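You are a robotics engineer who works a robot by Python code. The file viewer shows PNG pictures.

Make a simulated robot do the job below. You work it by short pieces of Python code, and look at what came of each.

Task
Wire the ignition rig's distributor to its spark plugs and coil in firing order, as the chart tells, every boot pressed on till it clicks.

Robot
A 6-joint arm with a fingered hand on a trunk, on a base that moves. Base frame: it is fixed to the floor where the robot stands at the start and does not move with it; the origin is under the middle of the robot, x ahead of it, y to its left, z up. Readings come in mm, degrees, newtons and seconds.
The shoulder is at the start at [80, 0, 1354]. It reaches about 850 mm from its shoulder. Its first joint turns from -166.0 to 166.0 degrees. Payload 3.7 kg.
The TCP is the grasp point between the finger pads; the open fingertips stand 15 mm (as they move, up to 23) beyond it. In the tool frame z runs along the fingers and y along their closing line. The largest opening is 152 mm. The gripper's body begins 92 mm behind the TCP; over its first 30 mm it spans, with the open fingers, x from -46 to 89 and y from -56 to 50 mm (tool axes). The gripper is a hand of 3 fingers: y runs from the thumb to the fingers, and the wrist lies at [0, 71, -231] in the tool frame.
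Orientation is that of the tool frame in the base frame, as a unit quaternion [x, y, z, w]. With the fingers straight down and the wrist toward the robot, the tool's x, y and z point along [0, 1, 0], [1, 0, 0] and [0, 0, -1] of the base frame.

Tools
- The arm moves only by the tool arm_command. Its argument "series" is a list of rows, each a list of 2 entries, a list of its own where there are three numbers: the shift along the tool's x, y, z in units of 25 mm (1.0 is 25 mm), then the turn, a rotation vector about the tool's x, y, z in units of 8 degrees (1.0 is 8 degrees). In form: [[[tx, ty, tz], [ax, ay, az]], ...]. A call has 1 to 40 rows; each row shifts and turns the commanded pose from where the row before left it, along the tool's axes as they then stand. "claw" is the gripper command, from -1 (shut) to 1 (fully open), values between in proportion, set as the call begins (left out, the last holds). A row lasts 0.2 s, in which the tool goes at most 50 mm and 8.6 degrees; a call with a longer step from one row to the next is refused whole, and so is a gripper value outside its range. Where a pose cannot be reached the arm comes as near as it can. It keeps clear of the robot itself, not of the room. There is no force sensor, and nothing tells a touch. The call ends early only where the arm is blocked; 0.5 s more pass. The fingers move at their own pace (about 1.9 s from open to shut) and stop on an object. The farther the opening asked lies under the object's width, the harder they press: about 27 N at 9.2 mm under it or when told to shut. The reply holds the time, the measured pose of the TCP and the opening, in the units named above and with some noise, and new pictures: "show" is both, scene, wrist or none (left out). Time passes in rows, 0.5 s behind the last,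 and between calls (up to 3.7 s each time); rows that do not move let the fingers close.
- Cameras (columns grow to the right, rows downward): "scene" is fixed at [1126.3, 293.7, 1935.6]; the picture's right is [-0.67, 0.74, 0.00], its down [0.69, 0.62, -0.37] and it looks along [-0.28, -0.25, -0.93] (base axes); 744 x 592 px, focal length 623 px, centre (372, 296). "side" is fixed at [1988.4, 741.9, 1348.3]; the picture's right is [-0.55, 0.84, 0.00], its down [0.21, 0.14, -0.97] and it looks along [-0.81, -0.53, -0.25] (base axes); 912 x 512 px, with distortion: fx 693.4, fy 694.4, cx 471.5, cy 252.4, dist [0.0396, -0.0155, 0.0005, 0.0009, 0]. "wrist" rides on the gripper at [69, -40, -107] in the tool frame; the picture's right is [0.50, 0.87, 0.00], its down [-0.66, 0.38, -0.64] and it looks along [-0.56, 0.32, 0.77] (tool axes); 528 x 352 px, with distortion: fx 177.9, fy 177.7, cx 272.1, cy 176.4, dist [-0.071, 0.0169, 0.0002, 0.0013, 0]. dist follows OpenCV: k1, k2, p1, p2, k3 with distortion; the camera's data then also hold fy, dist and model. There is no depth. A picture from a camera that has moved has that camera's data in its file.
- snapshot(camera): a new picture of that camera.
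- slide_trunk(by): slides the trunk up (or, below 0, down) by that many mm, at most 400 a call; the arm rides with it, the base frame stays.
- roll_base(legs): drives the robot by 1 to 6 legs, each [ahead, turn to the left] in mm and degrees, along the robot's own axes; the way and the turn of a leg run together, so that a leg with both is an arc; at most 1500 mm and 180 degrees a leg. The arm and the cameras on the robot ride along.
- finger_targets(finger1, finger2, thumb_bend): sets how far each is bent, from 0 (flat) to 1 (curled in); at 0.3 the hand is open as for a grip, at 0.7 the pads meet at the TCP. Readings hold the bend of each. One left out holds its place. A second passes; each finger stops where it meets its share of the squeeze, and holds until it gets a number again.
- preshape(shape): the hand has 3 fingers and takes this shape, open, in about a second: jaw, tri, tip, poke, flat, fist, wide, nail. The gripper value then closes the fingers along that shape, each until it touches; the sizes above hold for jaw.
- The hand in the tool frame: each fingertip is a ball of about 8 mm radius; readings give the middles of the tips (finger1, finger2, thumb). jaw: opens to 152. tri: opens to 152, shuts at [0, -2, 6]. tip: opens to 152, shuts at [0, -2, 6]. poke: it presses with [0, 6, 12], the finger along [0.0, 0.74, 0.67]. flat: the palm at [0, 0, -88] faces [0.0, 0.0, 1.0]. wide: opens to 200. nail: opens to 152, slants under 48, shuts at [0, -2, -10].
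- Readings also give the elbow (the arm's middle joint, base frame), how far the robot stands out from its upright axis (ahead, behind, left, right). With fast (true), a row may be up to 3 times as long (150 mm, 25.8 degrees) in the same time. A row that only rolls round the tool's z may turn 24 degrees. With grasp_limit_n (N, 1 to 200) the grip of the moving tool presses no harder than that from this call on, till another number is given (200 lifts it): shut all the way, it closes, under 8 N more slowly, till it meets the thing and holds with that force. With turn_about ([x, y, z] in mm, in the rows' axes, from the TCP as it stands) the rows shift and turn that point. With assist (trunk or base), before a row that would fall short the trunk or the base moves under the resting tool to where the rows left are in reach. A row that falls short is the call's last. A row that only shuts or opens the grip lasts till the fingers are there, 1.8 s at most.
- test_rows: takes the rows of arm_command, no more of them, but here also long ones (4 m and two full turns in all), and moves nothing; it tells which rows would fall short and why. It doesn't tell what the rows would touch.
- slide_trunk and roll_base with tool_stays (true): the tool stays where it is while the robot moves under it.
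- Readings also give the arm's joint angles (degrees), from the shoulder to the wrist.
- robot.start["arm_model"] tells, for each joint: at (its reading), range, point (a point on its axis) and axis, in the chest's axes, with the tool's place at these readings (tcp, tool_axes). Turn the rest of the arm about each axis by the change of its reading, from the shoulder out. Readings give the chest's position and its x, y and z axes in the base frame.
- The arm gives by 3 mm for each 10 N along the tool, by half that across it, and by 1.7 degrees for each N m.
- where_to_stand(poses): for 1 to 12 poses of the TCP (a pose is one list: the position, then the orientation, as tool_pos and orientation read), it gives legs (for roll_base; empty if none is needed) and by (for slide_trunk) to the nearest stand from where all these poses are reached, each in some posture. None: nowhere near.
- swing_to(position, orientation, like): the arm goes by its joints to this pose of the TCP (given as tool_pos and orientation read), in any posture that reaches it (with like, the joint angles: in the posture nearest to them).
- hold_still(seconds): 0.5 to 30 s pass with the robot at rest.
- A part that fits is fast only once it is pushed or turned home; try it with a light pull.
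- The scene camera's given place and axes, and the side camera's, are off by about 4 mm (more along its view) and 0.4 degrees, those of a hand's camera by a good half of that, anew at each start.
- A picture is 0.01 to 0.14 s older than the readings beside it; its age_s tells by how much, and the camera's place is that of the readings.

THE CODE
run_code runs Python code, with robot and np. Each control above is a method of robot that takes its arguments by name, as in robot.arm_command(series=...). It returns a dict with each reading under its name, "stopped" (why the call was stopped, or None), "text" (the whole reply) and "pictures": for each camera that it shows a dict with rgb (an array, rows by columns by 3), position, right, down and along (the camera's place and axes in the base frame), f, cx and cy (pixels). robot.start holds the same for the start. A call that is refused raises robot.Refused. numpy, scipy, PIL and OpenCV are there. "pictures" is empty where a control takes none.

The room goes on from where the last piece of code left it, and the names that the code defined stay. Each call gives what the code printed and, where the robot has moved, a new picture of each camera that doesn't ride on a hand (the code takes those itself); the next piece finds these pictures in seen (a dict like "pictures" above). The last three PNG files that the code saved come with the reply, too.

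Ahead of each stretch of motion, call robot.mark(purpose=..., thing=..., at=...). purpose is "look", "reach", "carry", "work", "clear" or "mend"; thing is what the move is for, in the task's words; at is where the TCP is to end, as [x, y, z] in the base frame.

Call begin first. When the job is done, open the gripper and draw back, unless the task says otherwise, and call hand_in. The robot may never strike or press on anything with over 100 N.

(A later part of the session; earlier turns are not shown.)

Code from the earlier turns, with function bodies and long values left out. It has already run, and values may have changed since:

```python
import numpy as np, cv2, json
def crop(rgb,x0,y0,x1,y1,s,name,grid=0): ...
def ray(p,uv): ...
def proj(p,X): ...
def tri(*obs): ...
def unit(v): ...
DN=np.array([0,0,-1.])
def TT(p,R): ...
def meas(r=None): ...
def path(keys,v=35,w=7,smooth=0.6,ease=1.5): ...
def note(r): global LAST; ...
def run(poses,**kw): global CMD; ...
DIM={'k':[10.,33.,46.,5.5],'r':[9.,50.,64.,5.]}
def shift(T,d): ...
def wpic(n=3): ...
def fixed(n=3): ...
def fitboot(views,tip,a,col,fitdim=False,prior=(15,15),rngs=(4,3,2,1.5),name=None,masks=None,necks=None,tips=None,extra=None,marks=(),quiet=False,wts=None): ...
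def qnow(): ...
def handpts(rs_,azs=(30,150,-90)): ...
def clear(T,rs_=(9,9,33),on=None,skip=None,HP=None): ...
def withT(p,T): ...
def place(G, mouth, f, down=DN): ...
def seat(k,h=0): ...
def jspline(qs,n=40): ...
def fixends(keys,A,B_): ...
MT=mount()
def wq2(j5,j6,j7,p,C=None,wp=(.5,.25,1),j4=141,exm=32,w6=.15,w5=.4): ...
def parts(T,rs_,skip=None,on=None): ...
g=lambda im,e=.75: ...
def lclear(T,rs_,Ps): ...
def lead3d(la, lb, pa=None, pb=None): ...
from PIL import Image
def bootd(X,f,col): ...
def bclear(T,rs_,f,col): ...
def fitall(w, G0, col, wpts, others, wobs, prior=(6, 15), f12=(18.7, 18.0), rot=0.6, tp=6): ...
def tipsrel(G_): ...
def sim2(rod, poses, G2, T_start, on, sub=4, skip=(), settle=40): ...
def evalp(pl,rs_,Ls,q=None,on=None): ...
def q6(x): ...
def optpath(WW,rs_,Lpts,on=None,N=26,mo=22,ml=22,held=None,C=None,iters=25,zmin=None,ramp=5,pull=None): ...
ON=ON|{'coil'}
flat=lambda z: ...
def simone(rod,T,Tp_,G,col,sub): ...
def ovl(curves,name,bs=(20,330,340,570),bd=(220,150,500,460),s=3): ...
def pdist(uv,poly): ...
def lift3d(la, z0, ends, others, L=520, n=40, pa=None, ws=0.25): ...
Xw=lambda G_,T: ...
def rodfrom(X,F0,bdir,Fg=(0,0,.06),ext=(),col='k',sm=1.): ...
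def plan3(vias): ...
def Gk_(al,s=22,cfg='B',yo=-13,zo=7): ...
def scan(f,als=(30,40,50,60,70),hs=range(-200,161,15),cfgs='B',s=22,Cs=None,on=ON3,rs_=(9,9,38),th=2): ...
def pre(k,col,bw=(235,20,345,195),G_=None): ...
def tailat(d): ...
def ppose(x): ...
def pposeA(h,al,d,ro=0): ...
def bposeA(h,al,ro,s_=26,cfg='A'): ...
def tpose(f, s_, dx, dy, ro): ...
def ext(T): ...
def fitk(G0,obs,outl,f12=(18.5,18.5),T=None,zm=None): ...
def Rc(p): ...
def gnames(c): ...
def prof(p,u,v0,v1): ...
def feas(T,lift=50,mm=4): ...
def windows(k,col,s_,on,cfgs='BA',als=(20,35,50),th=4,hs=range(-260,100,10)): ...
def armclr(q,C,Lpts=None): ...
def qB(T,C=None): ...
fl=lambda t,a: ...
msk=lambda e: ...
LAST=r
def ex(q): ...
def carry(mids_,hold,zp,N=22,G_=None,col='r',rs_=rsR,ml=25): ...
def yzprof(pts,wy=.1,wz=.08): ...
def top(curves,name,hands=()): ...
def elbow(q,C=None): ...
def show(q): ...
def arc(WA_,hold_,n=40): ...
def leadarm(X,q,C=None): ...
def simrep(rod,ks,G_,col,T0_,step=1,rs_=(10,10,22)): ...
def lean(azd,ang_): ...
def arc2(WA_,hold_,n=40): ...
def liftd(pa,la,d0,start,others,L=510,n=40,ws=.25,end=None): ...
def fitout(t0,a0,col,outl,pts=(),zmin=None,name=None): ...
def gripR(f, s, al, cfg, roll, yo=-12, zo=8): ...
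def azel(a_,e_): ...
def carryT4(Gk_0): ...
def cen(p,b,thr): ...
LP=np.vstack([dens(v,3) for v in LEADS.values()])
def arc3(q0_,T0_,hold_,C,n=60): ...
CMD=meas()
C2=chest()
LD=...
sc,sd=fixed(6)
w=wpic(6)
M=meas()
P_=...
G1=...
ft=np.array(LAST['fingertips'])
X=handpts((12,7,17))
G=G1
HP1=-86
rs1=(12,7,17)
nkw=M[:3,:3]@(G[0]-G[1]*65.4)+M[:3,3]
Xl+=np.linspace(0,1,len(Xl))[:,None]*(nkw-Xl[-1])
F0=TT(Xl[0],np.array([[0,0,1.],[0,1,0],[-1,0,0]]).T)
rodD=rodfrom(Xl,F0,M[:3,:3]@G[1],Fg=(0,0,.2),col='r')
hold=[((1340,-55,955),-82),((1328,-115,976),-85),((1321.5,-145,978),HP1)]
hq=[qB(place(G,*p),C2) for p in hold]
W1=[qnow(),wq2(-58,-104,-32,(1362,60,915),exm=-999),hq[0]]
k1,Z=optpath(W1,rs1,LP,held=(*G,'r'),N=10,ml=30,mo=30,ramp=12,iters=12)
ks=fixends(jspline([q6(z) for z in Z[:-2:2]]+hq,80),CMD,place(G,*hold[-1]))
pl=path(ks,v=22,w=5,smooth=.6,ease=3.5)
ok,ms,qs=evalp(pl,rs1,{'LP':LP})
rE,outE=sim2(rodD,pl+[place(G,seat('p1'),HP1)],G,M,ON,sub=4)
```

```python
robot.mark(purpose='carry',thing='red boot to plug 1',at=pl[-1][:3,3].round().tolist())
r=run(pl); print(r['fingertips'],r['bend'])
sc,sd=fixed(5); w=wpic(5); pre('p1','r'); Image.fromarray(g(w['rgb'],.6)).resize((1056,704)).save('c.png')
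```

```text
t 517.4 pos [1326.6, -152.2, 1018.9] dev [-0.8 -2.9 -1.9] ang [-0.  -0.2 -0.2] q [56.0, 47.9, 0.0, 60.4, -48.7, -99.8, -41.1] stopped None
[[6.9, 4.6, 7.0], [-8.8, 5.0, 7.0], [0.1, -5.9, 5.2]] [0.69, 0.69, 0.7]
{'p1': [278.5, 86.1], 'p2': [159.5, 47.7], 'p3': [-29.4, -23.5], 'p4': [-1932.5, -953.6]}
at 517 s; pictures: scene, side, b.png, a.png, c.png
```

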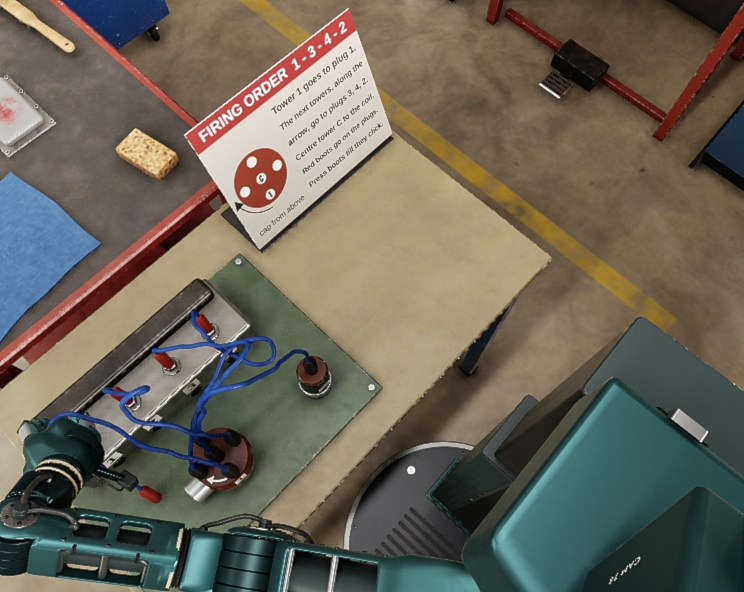

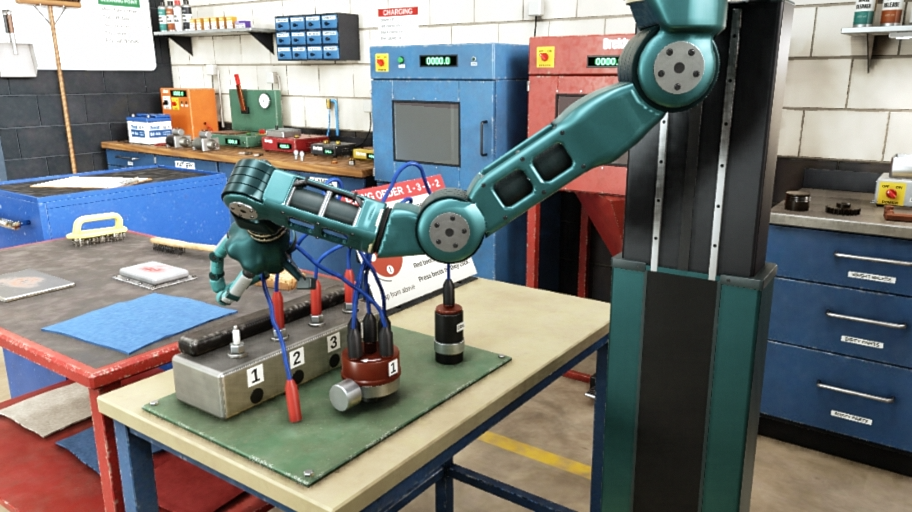

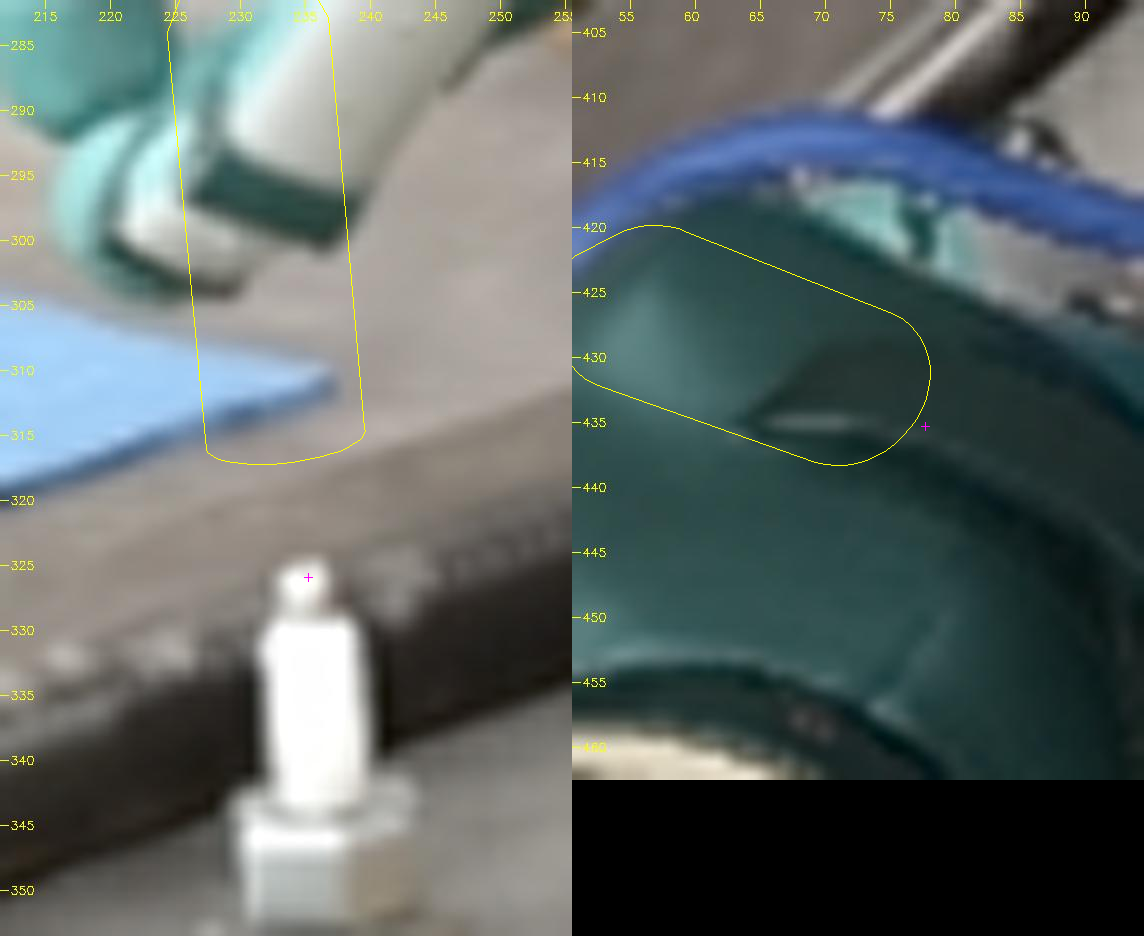

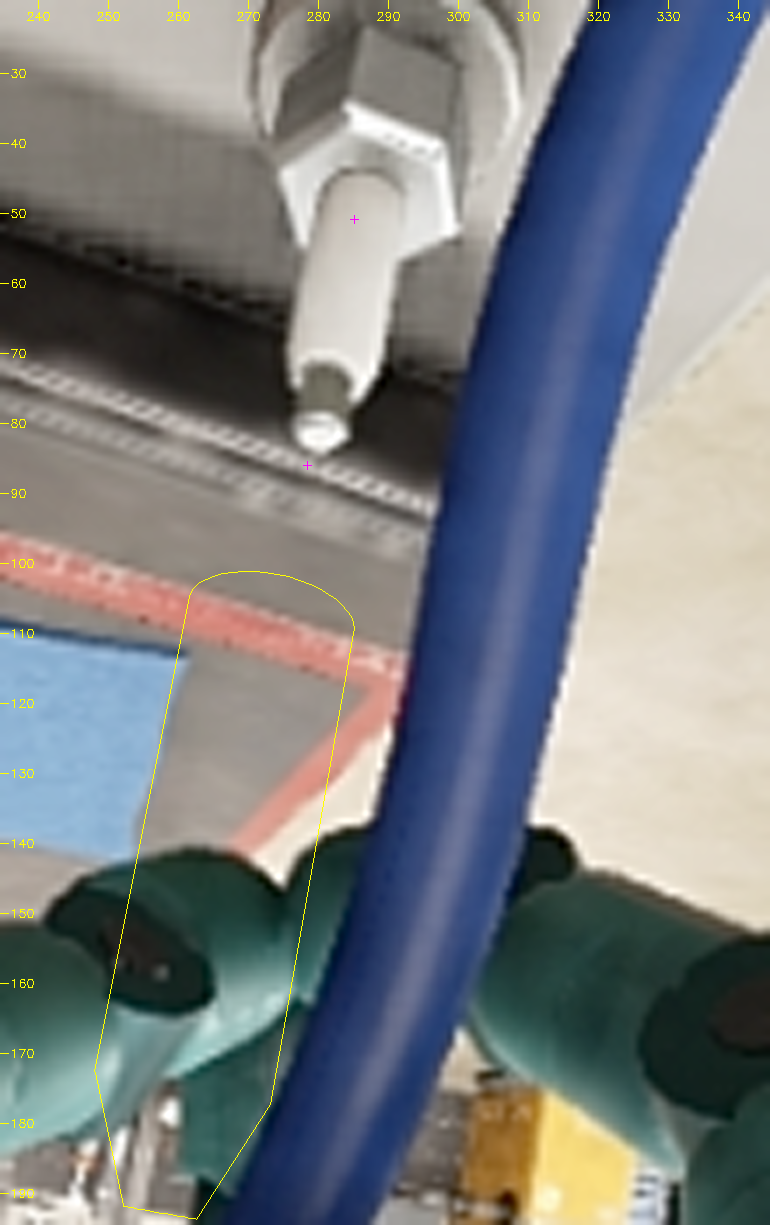

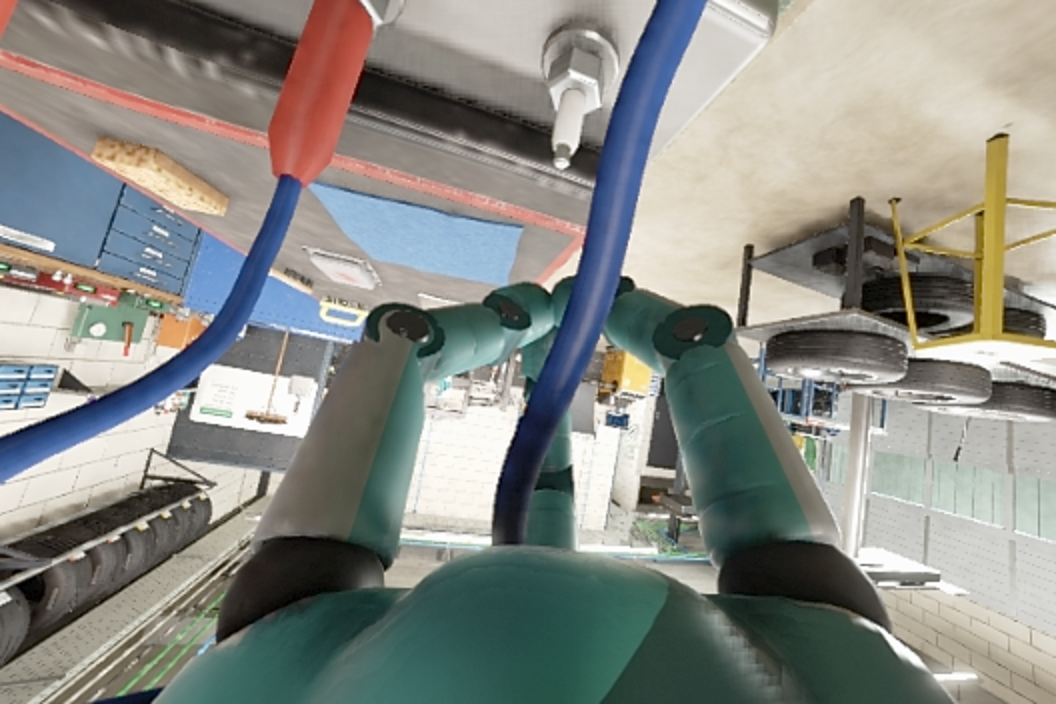

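```python
M=meas(); t0=tri((sd,(295.5,420)),(sc,(156,498)))[0]; n0=tri((sd,(290.5,380)),(sc,(139,489)))[0]; print(t0,n0)
rf=fitboot([sc,sd],t0,unit(t0-n0),'r',name='a.png',prior=(6,8))
crop(g(sc['rgb'],.7),0,385,250,530,7,'b.png',10); crop(g(sd['rgb'],.8),200,180,410,430,6,'c.png',10)
```

```text
[1322.1  -21.3  830.6] [1319.1  -32.2  893.8]
tip [1321.4  -21.6  831.5] az 73.4 el -81.1 a [  4.4  14.8 -98.8] [(61, 0.21), (101, 0.18)]
at 517 s; pictures: a.png, b.png, c.png
```

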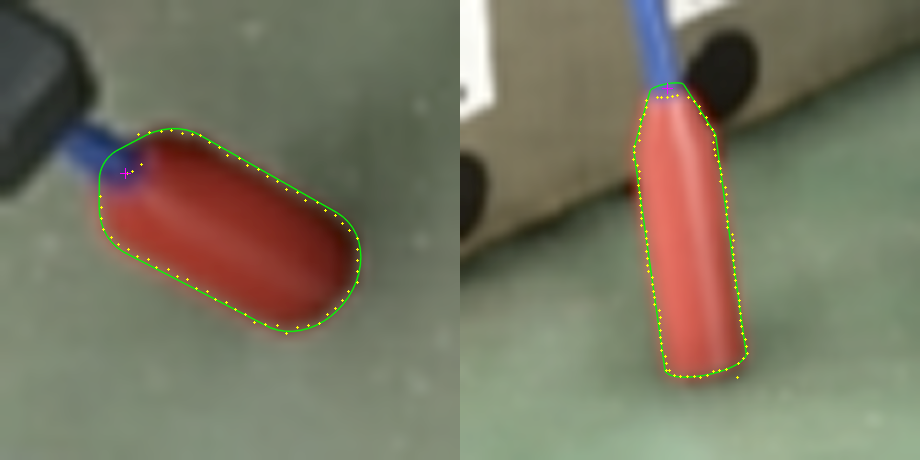

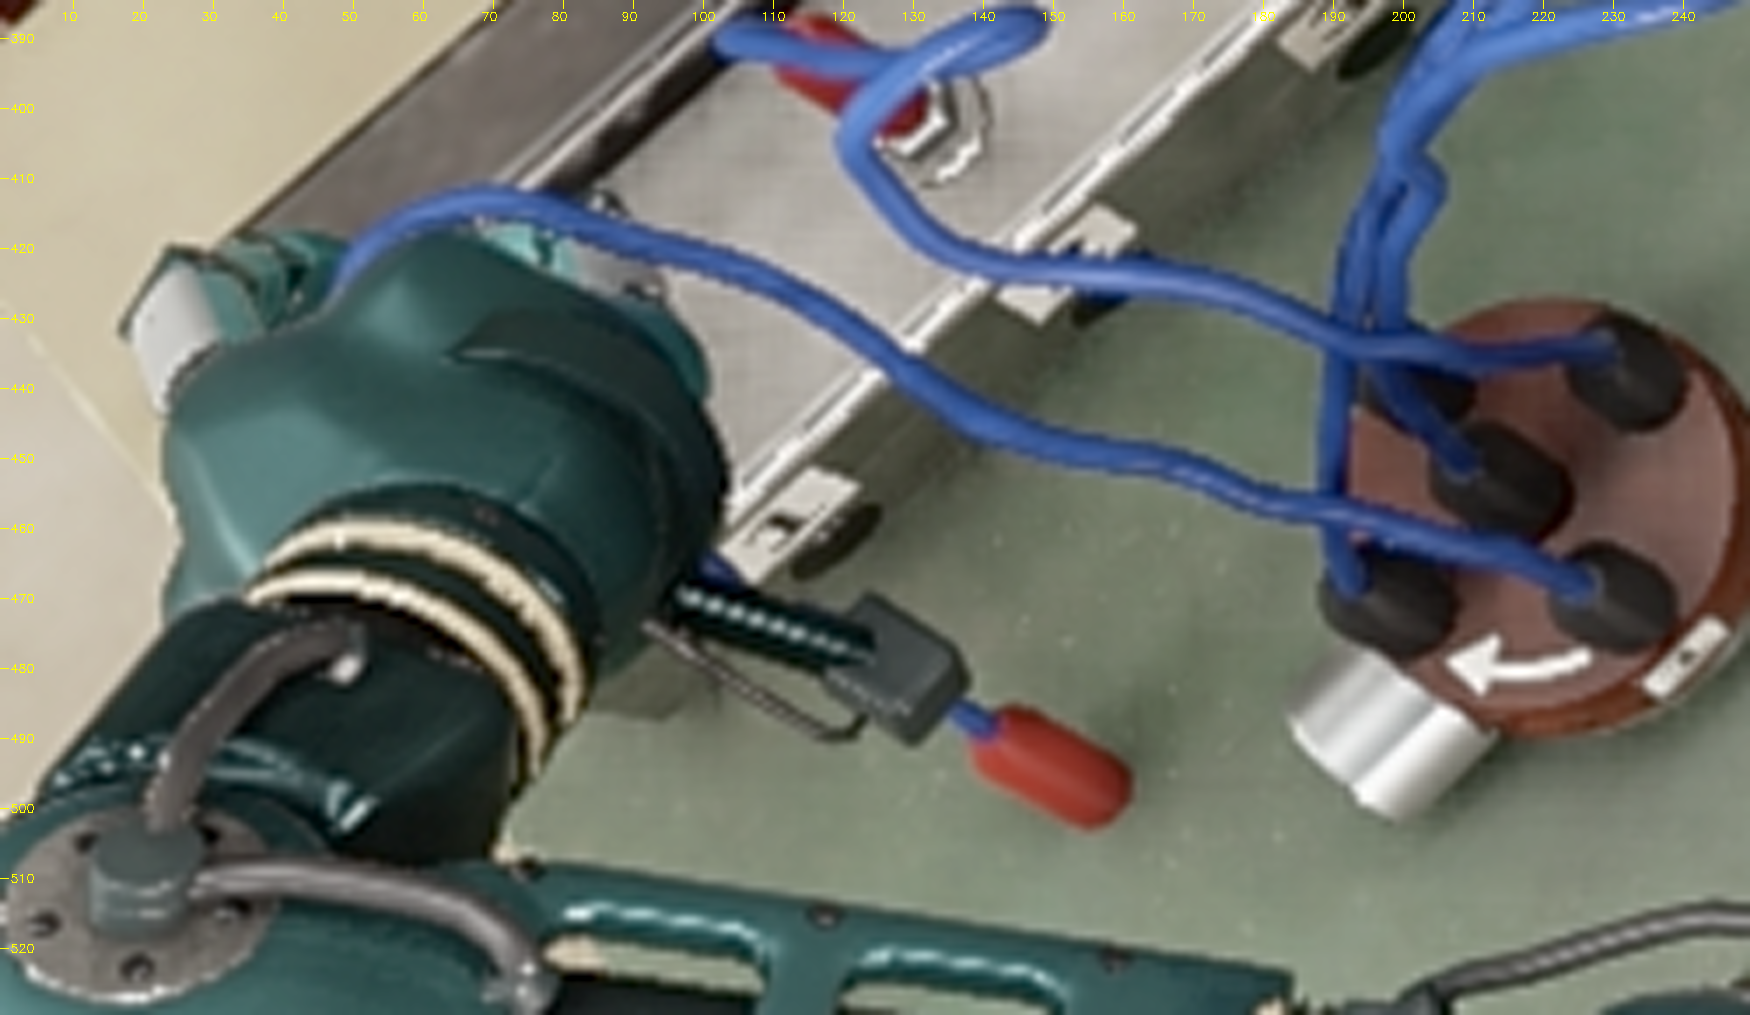

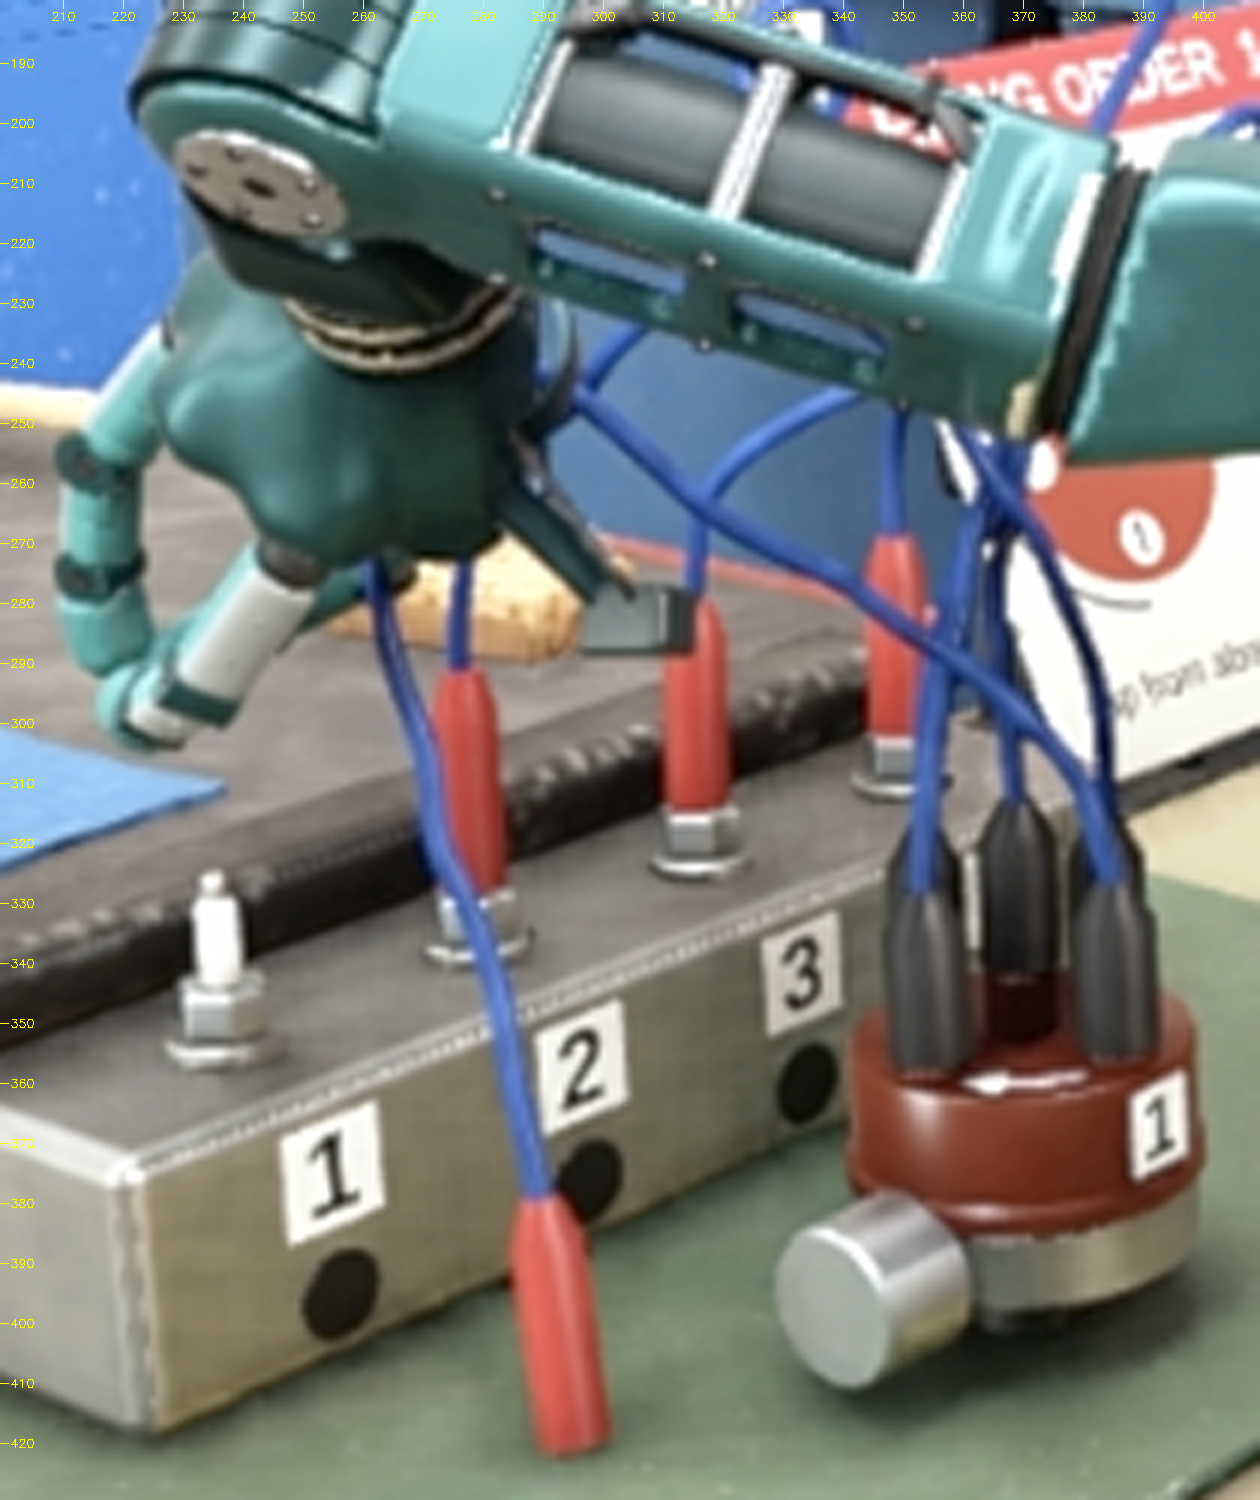

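```python
rb=(rf[0]-[0,0,2],rf[1],DIM['r'])
for f,nm in ((rb,'now'),((rb[0],DN,DIM['r']),'upright')):
  for al in (22,28,34):
    for h in (-110,-100,-90,-80):
        Gr=Gk_(al,39,'B',yo=-12,zo=8); T=place(Gr,f[0],h,f[1]); q=qB(T,C2); P_=parts(T,(10,10,35))
        print(nm,al,h,None if q is None else q.round().astype(int).tolist(),{k:v for k,v in P_.items() if v[0]<18})
```

```text
now 22 -110 None {'th': (-6.4, 'can')}
now 22 -100 [39, 30, 0, 49, -63, -99, -4] {'th': (-9.5, 'can')}
now 22 -90 [40, 21, 0, 65, -65, -91, -14] {'th': (-9.6, 'can')}
now 22 -80 [43, 13, 0, 76, -64, -81, -21] {'th': (-9.0, 'can')}
now 28 -110 [40, 45, 0, 24, -55, -102, 5] {'th': (-4.1, 'can')}
now 28 -100 [41, 30, 0, 54, -60, -101, -12] {'th': (-7.0, 'can')}
now 28 -90 [42, 22, 0, 68, -61, -93, -22] {'th': (-7.1, 'can')}
now 28 -80 [44, 15, 0, 79, -60, -83, -30] {'th': (-5.8, 'can')}
now 34 -110 [42, 43, 0, 33, -52, -105, -4] {'th': (-1.9, 'can')}
now 34 -100 [42, 31, 0, 56, -56, -102, -19] {'th': (-4.0, 'can')}
now 34 -90 [44, 23, 0, 70, -57, -95, -29] {'th': (-3.8, 'can')}
now 34 -80 [46, 17, 0, 80, -55, -86, -38] {'th': (-1.8, 'can')}
upright 22 -110 None {'f1': (14.4, 'table'), 'th': (-6.4, 'can'), 'cam': (1.3, 'table')}
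upright 22 -100 [36, 32, 0, 37, -69, -98, 10] {'f1': (14.4, 'table'), 'th': (-12.5, 'can'), 'cam': (1.3, 'table')}
upright 22 -90 [37, 21, 0, 57, -73, -91, -2] {'f1': (14.4, 'table'), 'th': (-13.6, 'can'), 'cam': (1.3, 'table')}
upright 22 -80 [40, 13, 0, 69, -74, -81, -9] {'f1': (14.4, 'table'), 'th': (-12.5, 'can'), 'cam': (1.3, 'table')}
upright 28 -110 None {'th': (-6.5, 'can'), 'cam': (15.9, 'table')}
upright 28 -100 [38, 30, 0, 46, -65, -100, 0] {'th': (-10.8, 'can'), 'cam': (15.9, 'table')}
upright 28 -90 [39, 21, 0, 62, -68, -92, -11] {'th': (-10.8, 'can'), 'cam': (15.9, 'table')}
upright 28 -80 [41, 14, 0, 73, -69, -82, -19] {'th': (-9.7, 'can'), 'cam': (15.9, 'table')}
upright 34 -110 [39, 44, 0, 24, -56, -102, 8] {'th': (-5.1, 'can')}
upright 34 -100 [39, 30, 0, 51, -62, -101, -8] {'th': (-7.7, 'can')}
upright 34 -90 [40, 22, 0, 66, -64, -94, -19] {'th': (-7.7, 'can')}
upright 34 -80 [42, 15, 0, 76, -64, -85, -27] {'th': (-6.8, 'can')}
at 517 s; pictures: none, as the robot has not moved
```

```python
for lx in (8,12,16):
  for al in (24,29):
    for h in (-100,-88,-76):
        a_=unit(rb[1]+[-np.tan(np.radians(lx+2.5)),0,0]); Gr=Gk_(al,40,'B',yo=-10.5,zo=8); T=place(Gr,rb[0]+[1.5,0,1.5],h,a_); q=qB(T,C2); P_=parts(T,(10,10,35))
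        print(lx,al,h,None if q is None else q.round().astype(int).tolist(),{k:v for k,v in P_.items() if v[0]<18},bclear(T,(10.5,10.5,35),rb,'r'))
```

```text
8 24 -100 [37, 44, 0, 19, -66, -99, 4] {'th': (3.5, 'can')} [6.8, 8.7, -1.4]
8 24 -88 [39, 25, 0, 57, -70, -94, -18] {'th': (2.2, 'can')} [6.5, 9.0, -2.0]
8 24 -76 [42, 16, 0, 74, -69, -82, -30] {'th': (3.8, 'can')} [6.1, 9.0, -1.9]
8 29 -100 [38, 41, 0, 28, -64, -101, -5] {'th': (5.9, 'can')} [7.0, 8.7, -1.4]
8 29 -88 [40, 26, 0, 59, -67, -95, -25] {'th': (5.3, 'can')} [6.8, 9.0, -2.0]
8 29 -76 [43, 17, 0, 75, -65, -84, -37] {'th': (7.2, 'can')} [6.3, 9.1, -2.0]
12 24 -100 None {'f1': (16.7, 'table'), 'th': (7.4, 'can')} [8.8, 11.8, -4.2]
12 24 -88 [38, 28, 0, 51, -73, -95, -18] {'th': (5.9, 'can')} [8.5, 12.1, -5.2]
12 24 -76 [41, 18, 0, 70, -71, -84, -31] {'th': (7.4, 'can')} [8.0, 12.2, -5.1]
12 29 -100 None {'th': (10.0, 'can')} [9.1, 11.7, -4.2]
12 29 -88 [39, 29, 0, 52, -70, -96, -23] {'th': (9.1, 'can')} [8.8, 12.1, -5.2]
12 29 -76 [41, 19, 0, 70, -68, -86, -37] {'th': (10.8, 'can')} [8.3, 12.2, -5.1]
16 24 -100 None {'f1': (13.1, 'table'), 'th': (11.6, 'can')} [10.6, 14.8, -6.7]
16 24 -88 [37, 31, 0, 43, -75, -96, -16] {'f1': (16.8, 'table'), 'th': (9.8, 'can')} [10.4, 15.1, -8.3]
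16 24 -76 [39, 20, 0, 65, -74, -85, -31] {'th': (11.0, 'can')} [9.9, 15.2, -8.3]
16 29 -100 None {'f1': (17.0, 'table'), 'th': (14.2, 'can')} [11.0, 14.7, -6.8]
16 29 -88 [38, 32, 0, 44, -72, -97, -21] {'th': (12.9, 'can')} [10.7, 15.1, -8.4]
16 29 -76 [40, 22, 0, 66, -71, -87, -37] {'th': (14.4, 'can')} [10.2, 15.3, -8.3]
at 517 s; pictures: none, as the robot has not moved
```

```python
a_=unit(rb[1]+[-np.tan(np.radians(13.5)),0,0]); Gr=Gk_(28,40,'B',yo=-10.5,zo=8); Tg=place(Gr,rb[0]+[1.5,0,1.5],-80,a_)
Tpre=shift(Tg,[-7,-12,48]); print(Tg[:3,3],Tpre[:3,3],qB(Tpre,C2).round(),parts(Tpre,(10,10,35)),bclear(Tpre,(10.5,10.5,35),rb,'r'))
k1,Z=optpath([qnow(),wq2(-55,-97,-42,(1333,-85,980),exm=-999),qB(Tpre,C2)],(10,10,35),LP,N=10,ml=22,mo=22,ramp=8,iters=12)
pl=path(fixends(k1,CMD,Tpre),v=20,w=5,smooth=.5,ease=2.5); ok,ms,qs=evalp(pl,(10,10,35),{'LP':LP}); print([T[:3,3].round().tolist() for T in pl]); cl=[clear(T,(10,10,35))[0] for T in pl]
if ok and min(cl)>12:
    robot.mark(purpose='mend',thing='red boot for plug 1, slipped from the grip',at=Tpre[:3,3].round().tolist())
    r=robot.finger_targets(finger1=.68,finger2=.68,thumb_bend=.56); note(r); print(r['fingertips'],r['bend'])
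    r=run(pl); print(r['fingertips'],r['bend'])
    sc,sd=fixed(5); w=wpic(5); M=meas(); Image.fromarray(g(w['rgb'],.7)).resize((1056,704)).save('c.png')
    rw=fitboot([withT(w,M@MT)],rb[0],rb[1],'r',name='a.png',prior=(8,12),rngs=(8,6,4,3,2,1.5)); crop(g(sd['rgb'],.8),230,290,380,440,7,'b.png',10)
```

```text
[1340.6  -19.3  872.9] [1333.6  -31.3  920.9] [ 42.  21.   0.  77. -69. -91. -42.] {'f1': (47.8, 'can'), 'f2': (63.1, 'block'), 'th': (28.9, 'T2'), 'palm': (48.5, 'T2'), 'wrist': (133.5, 'T2'), 'cam': (39.4, 'cap')} [12.8, 27.8, 26.4]
rows 11 maxstep 3.3 minmarg 15.2 end [ 42.3  21.1   0.   77.1 -68.8 -90.8 -42.3]
clear [35, 35, 27, 27, 29, 36, 33, 35, 37, 30, 28] (27.0, 'p1', 'f1')
LP [21, 28, 39, 45, 38, 36, 38, 42, 40, 36, 35]
ex 195
[[1328.0, -147.0, 1018.0], [1329.0, -139.0, 1010.0], [1330.0, -127.0, 998.0], [1331.0, -113.0, 986.0], [1332.0, -99.0, 974.0], [1332.0, -85.0, 962.0], [1333.0, -71.0, 951.0], [1333.0, -57.0, 940.0], [1333.0, -43.0, 929.0], [1334.0, -34.0, 923.0], [1334.0, -31.0, 921.0]]
t 518.3 pos [1326.7, -152.3, 1018.8] dev [-0.7 -3.  -2. ] ang [-0.  -0.2 -0.2] q [56.0, 47.9, 0.0, 60.4, -48.7, -99.8, -41.1] stopped None
[[9.4, 6.6, 5.7], [-10.2, 5.9, 6.0], [0.0, -33.8, 5.8]] [0.68, 0.68, 0.56]
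t 521.0 pos [1333.9, -32.7, 920.1] dev [ 0.3 -1.4 -0.8] ang [-0.3  0.1  0. ] q [42.3, 21.2, 0.0, 76.7, -69.1, -90.6, -41.9] stopped None
[[9.4, 6.6, 5.7], [-10.2, 5.9, 6.0], [0.1, -35.0, 6.1]] [0.68, 0.68, 0.56]
tip [1319.8  -21.3  829.5] az 260.5 el -74.5 a [ -4.4 -26.4 -96.3] [(163, 0.15)]
at 521 s; pictures: scene, side, c.png, a.png, b.png
```

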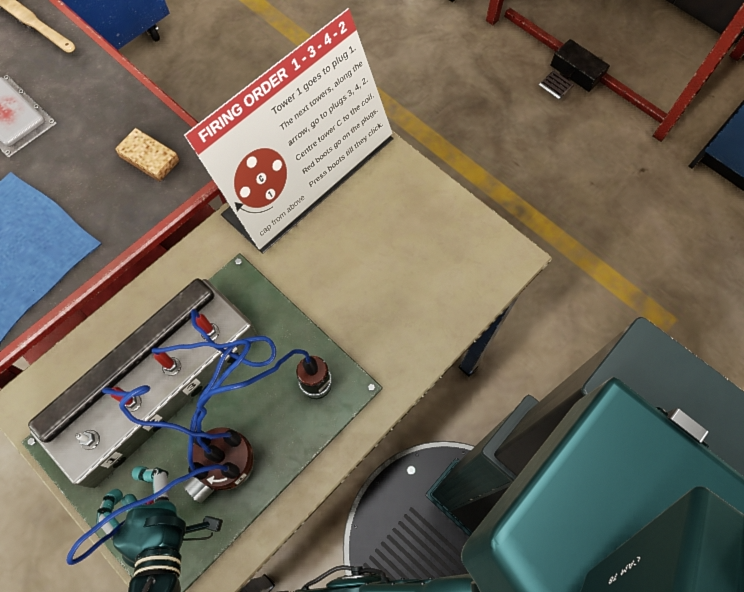

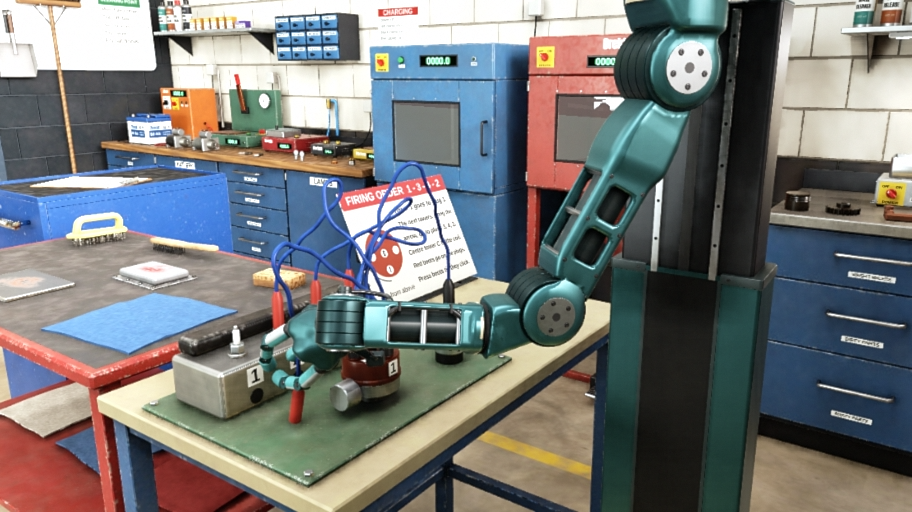

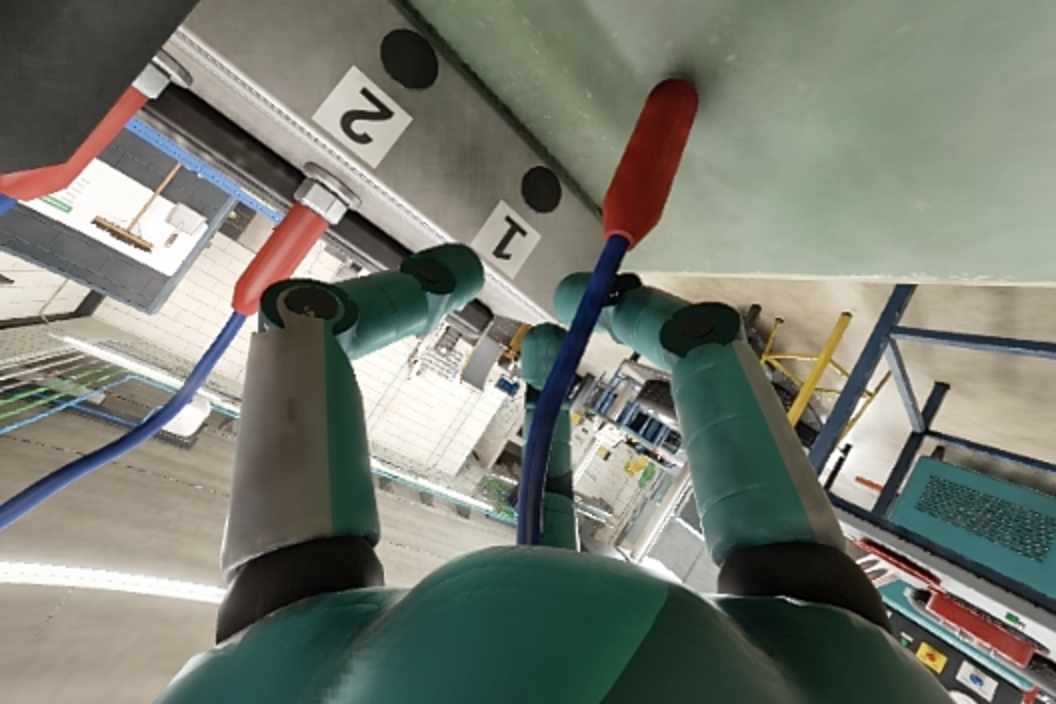

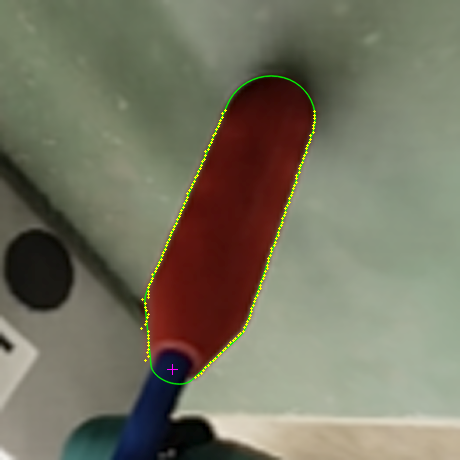

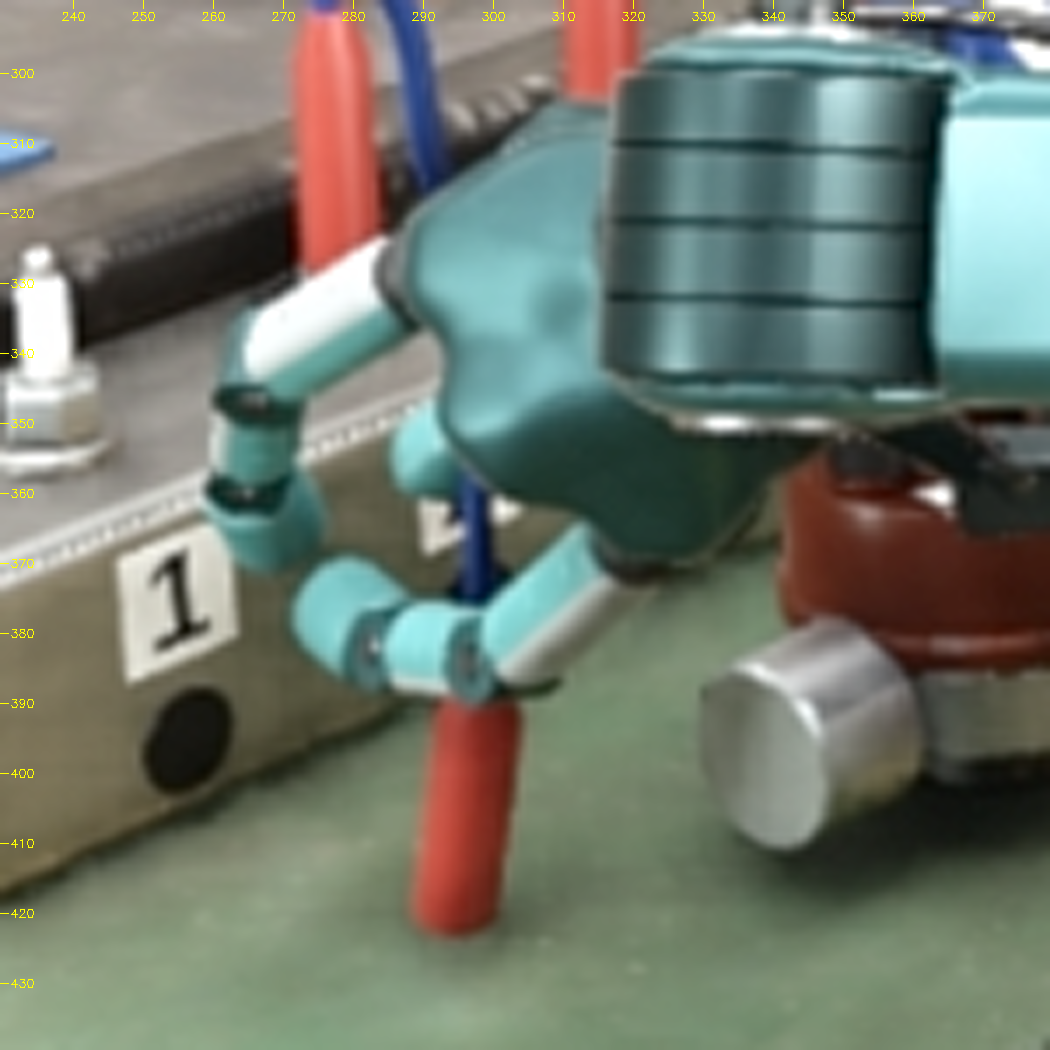

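```python
import inspect
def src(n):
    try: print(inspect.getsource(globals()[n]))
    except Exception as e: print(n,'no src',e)
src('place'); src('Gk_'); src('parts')
F=fixed(); print(type(F), len(F))
```

```text
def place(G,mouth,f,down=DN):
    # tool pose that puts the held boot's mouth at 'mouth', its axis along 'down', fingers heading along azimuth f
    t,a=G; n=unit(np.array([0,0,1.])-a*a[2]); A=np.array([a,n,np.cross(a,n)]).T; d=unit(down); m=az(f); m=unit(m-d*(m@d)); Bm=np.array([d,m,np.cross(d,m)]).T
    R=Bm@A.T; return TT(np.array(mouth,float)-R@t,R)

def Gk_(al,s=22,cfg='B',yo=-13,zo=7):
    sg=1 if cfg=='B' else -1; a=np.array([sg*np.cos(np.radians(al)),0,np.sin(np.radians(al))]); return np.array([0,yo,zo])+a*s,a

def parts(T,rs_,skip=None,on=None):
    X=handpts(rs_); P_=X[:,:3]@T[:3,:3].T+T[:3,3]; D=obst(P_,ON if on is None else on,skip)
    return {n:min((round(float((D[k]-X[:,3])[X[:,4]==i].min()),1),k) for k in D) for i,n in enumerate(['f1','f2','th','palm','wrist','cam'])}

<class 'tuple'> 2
at 521 s; pictures: none, as the robot has not moved
```

```python
sc,sd=fixed(5); w=wpic(4)
print(LAST['tool_pos'],LAST['orientation'],LAST['fingertips'],LAST['joint angles'])
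M=meas(); print(M, CMD)
u=proj(sc,np.array([1320,-15,900.])).astype(int); print(u)
crop(g(sc['rgb'],.7),u[0]-110,u[1]-100,u[0]+110,u[1]+100,5,'a.png',20)
u=proj(sd,np.array([1320,-15,960.])).astype(int); print(u)
crop(g(sd['rgb'],.7),u[0]-130,u[1]-120,u[0]+130,u[1]+100,5,'b.png',20)
crop(g(w['rgb'],.7),0,0,528,352,2,'c.png',40)
```

```text
[1333.9, -32.7, 920.1] [0.547, 0.71, -0.34, 0.286] [[9.4, 6.6, 5.7], [-10.2, 5.9, 6.0], [0.1, -35.0, 6.1]] [42.3, 21.2, 0.0, 76.7, -69.1, -90.6, -41.9]
[[  -0.2    1.     0.  1333.9]
 [   0.6    0.2   -0.8  -32.7]
 [  -0.8   -0.2   -0.6  920.1]
 [   0.     0.     0.     1. ]] [[  -0.2    1.     0.  1333.6]
 [   0.6    0.2   -0.8  -31.3]
 [  -0.8   -0.2   -0.6  920.9]
 [   0.     0.     0.     1. ]]
[145 496]
[293 341]
at 521 s; pictures: a.png, b.png, c.png
```

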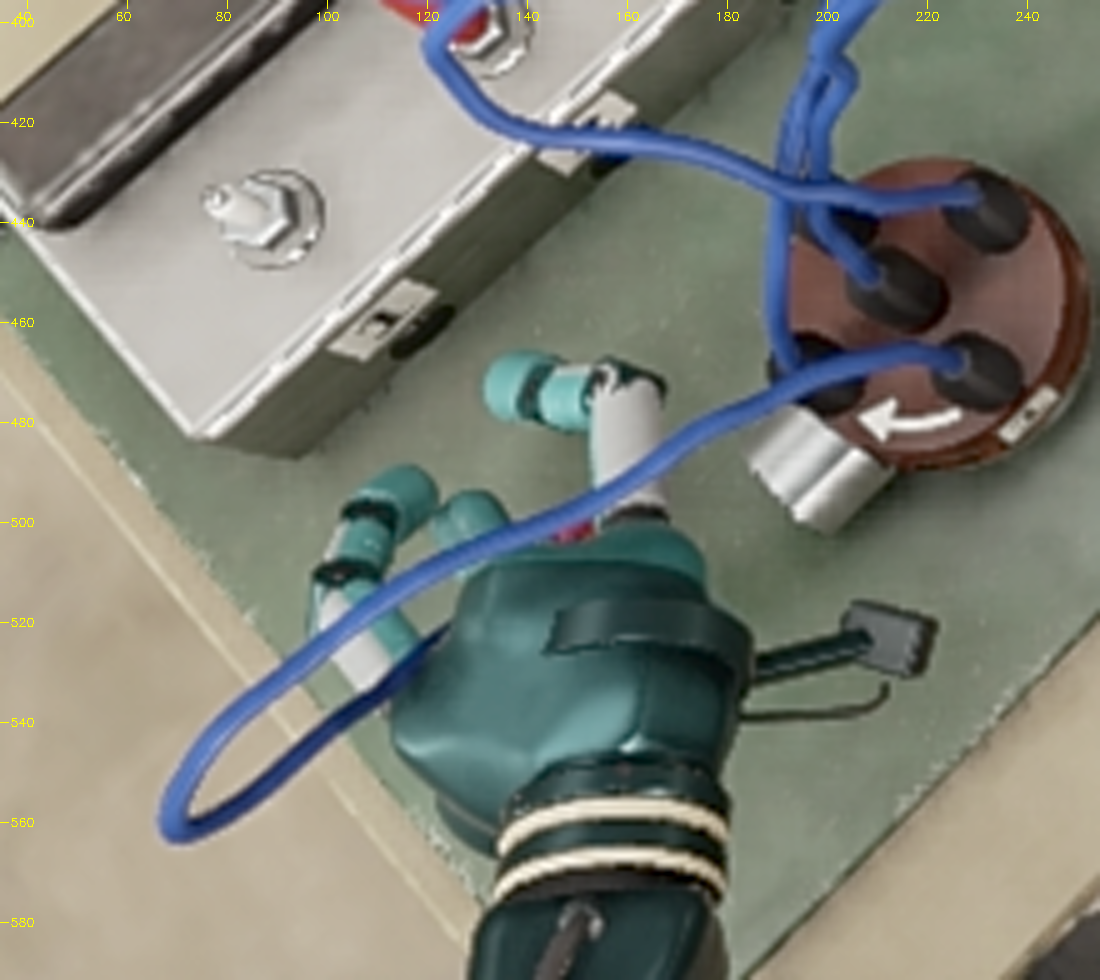

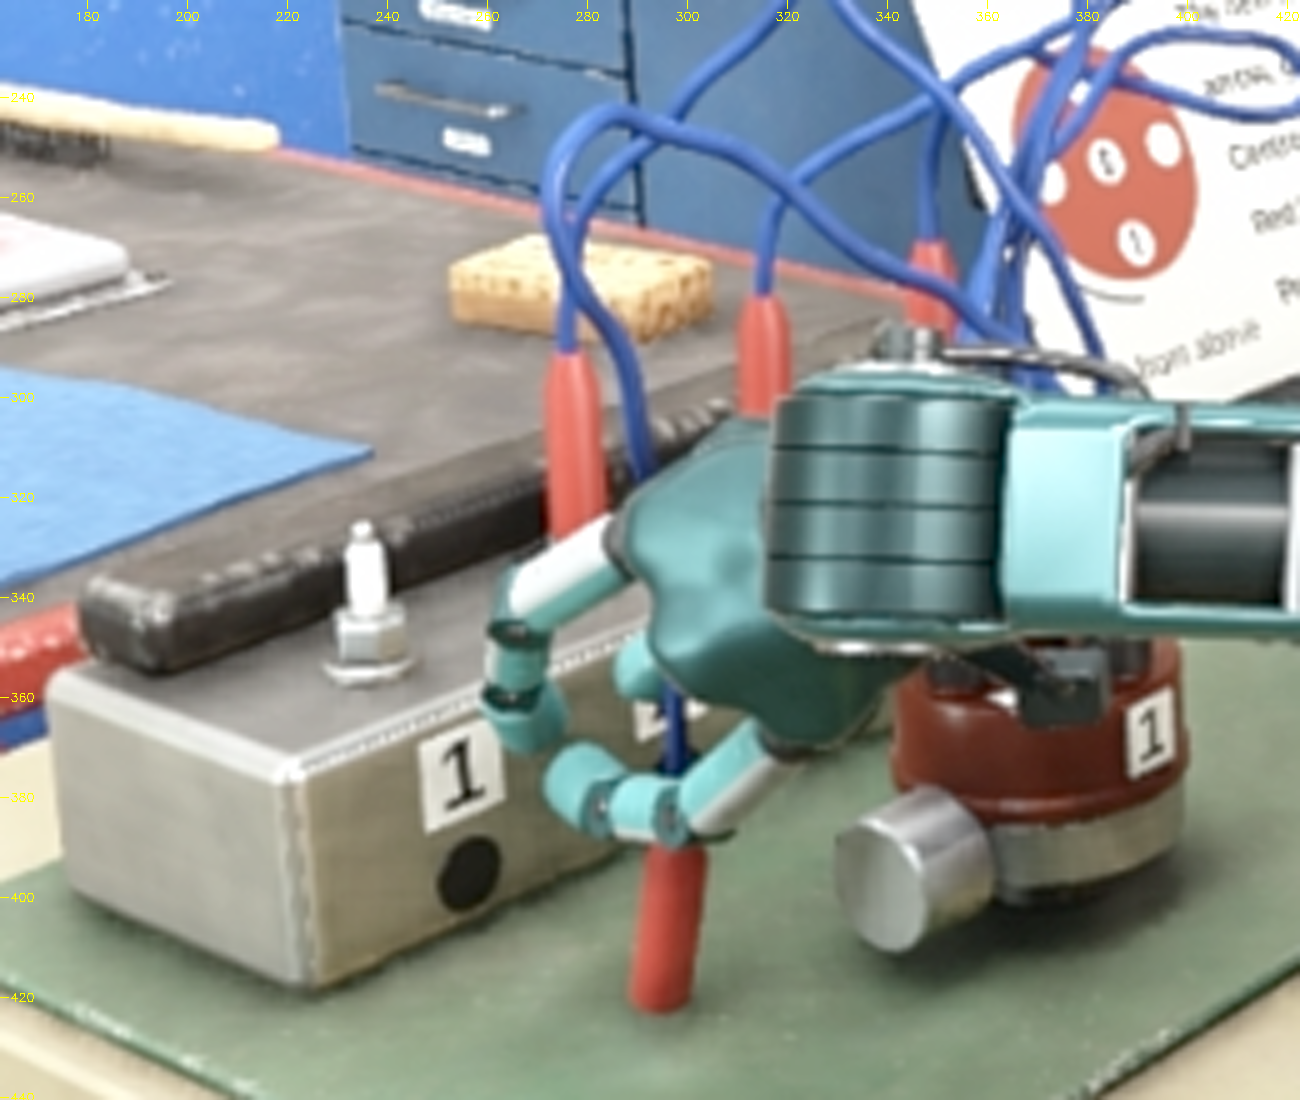

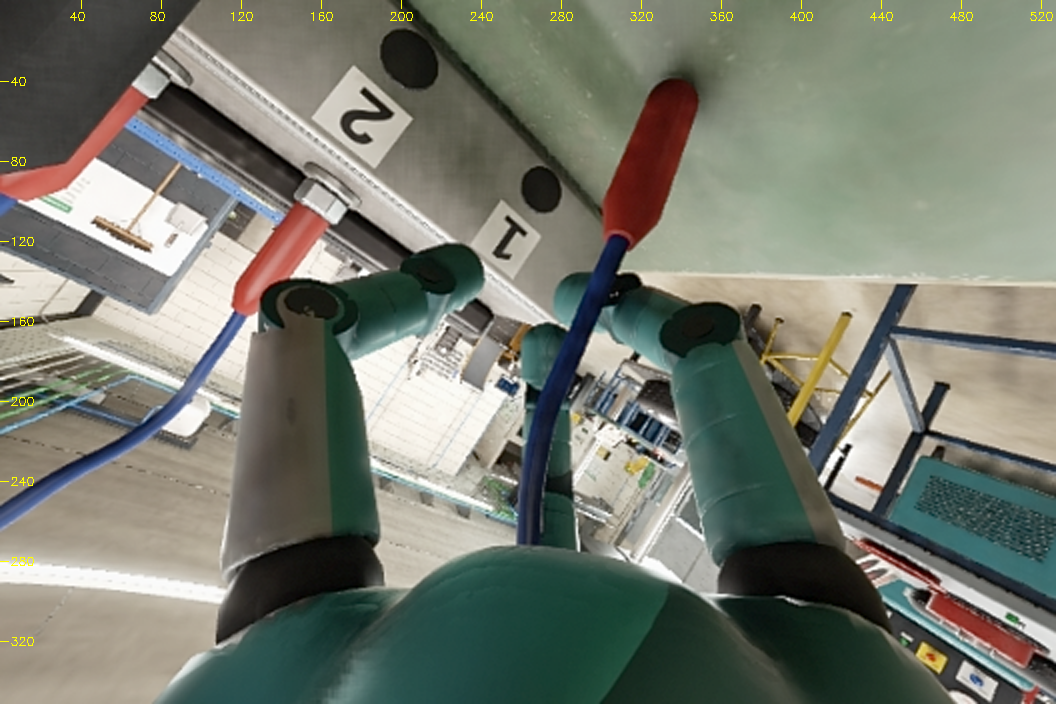

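```python
la=[(226,468),(212,467),(198,471),(180,480),(160,492),(140,501),(120,510),(100,522),(84,535),(74,548),(69,559),(72,562),(80,560),(92,551),(104,540),(114,531),(123,523)]
lb=[(368,298),(362,287),(352,280),(338,273),(324,262),(310,251),(296,246),(285,242),(277,247),(273,258),(275,270),(281,282),(287,292),(289,304),(291,315)]
Xa=lead3d(la,lb)
# boot from wrist + side
print(rw)
Mx=meas()
ww=withT(w,Mx@MT)
fb=fitboot([ww,sd],rw[0],rw[1],'r',name='a.png',prior=(6,10))
nk=fb[0]-fb[1]*65.4; print('neck',nk)
# lead in the wrist & side pictures
lw=[(310,120),(300,145),(288,170),(278,195),(270,220),(266,245),(265,270)]
ls=[(298,376),(297.5,368),(297,360)]
for u_ in lw:
    o,v=ray(ww,u_); best=None
    for d in np.arange(30,140,.5):
        X=o+unit(v)*d; pu=proj(sd,X); e=abs(pu[0]-np.interp(pu[1],[315,360,376],[291,297,298]))
        if best is None or e<best[0]: best=(e,X,pu,d)
    print(u_,best[1],best[2],best[3], 'tool',Mx[:3,:3].T@(best[1]-Mx[:3,3]))
```

```text
length 347 [[1208, 57, 1006], [1220, 49, 1011], [1243, 47, 1040], [1268, 43, 1058], [1291, 39, 1077], [1312, 34, 1097], [1333, 31, 1112], [1355, 31, 1123], [1378, 35, 1124], [1388, 39, 1091], [1371, 35, 1062], [1355, 24, 1023]]
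(array([1319.8,  -21.3,  829.5]), array([-0. , -0.3, -1. ]), array([ 9.2, 52.5, 65.4,  3.8]))
tip [1321.2  -23.4  828.9] az 261.9 el -74.1 a [ -3.9 -27.1 -96.2] [(163, 0.32), (80, 0.27)]
neck [1323.7   -5.7  891.8]
(310, 120) [1324.5   -7.2  888.9] [298.  387.7] 115.5 tool [41.3  0.6 -1.7]
(300, 145) [1326.1   -3.9  906.3] [298.  377.9] 107.0 tool [ 29.3  -0.3 -14.8]
(288, 170) [1327.2   -2.   922.9] [297.7 368.1] 102.0 tool [ 17.3  -1.7 -26.4]
(278, 195) [1329.2    0.1  938. ] [296.9 359.4] 100.0 tool [  6.3  -2.  -37.1]
(270, 220) [1332.1    2.3  952. ] [295.9 351.5] 100.5 tool [ -4.   -1.2 -47.2]
(266, 245) [1336.2    5.8  964.4] [294.9 345. ] 102.5 tool [-12.6   1.3 -57.4]
(265, 270) [1340.8   10.6  975.3] [294.3 339.6] 105.0 tool [-19.4   4.7 -67.6]
at 521 s; pictures: a.png
```

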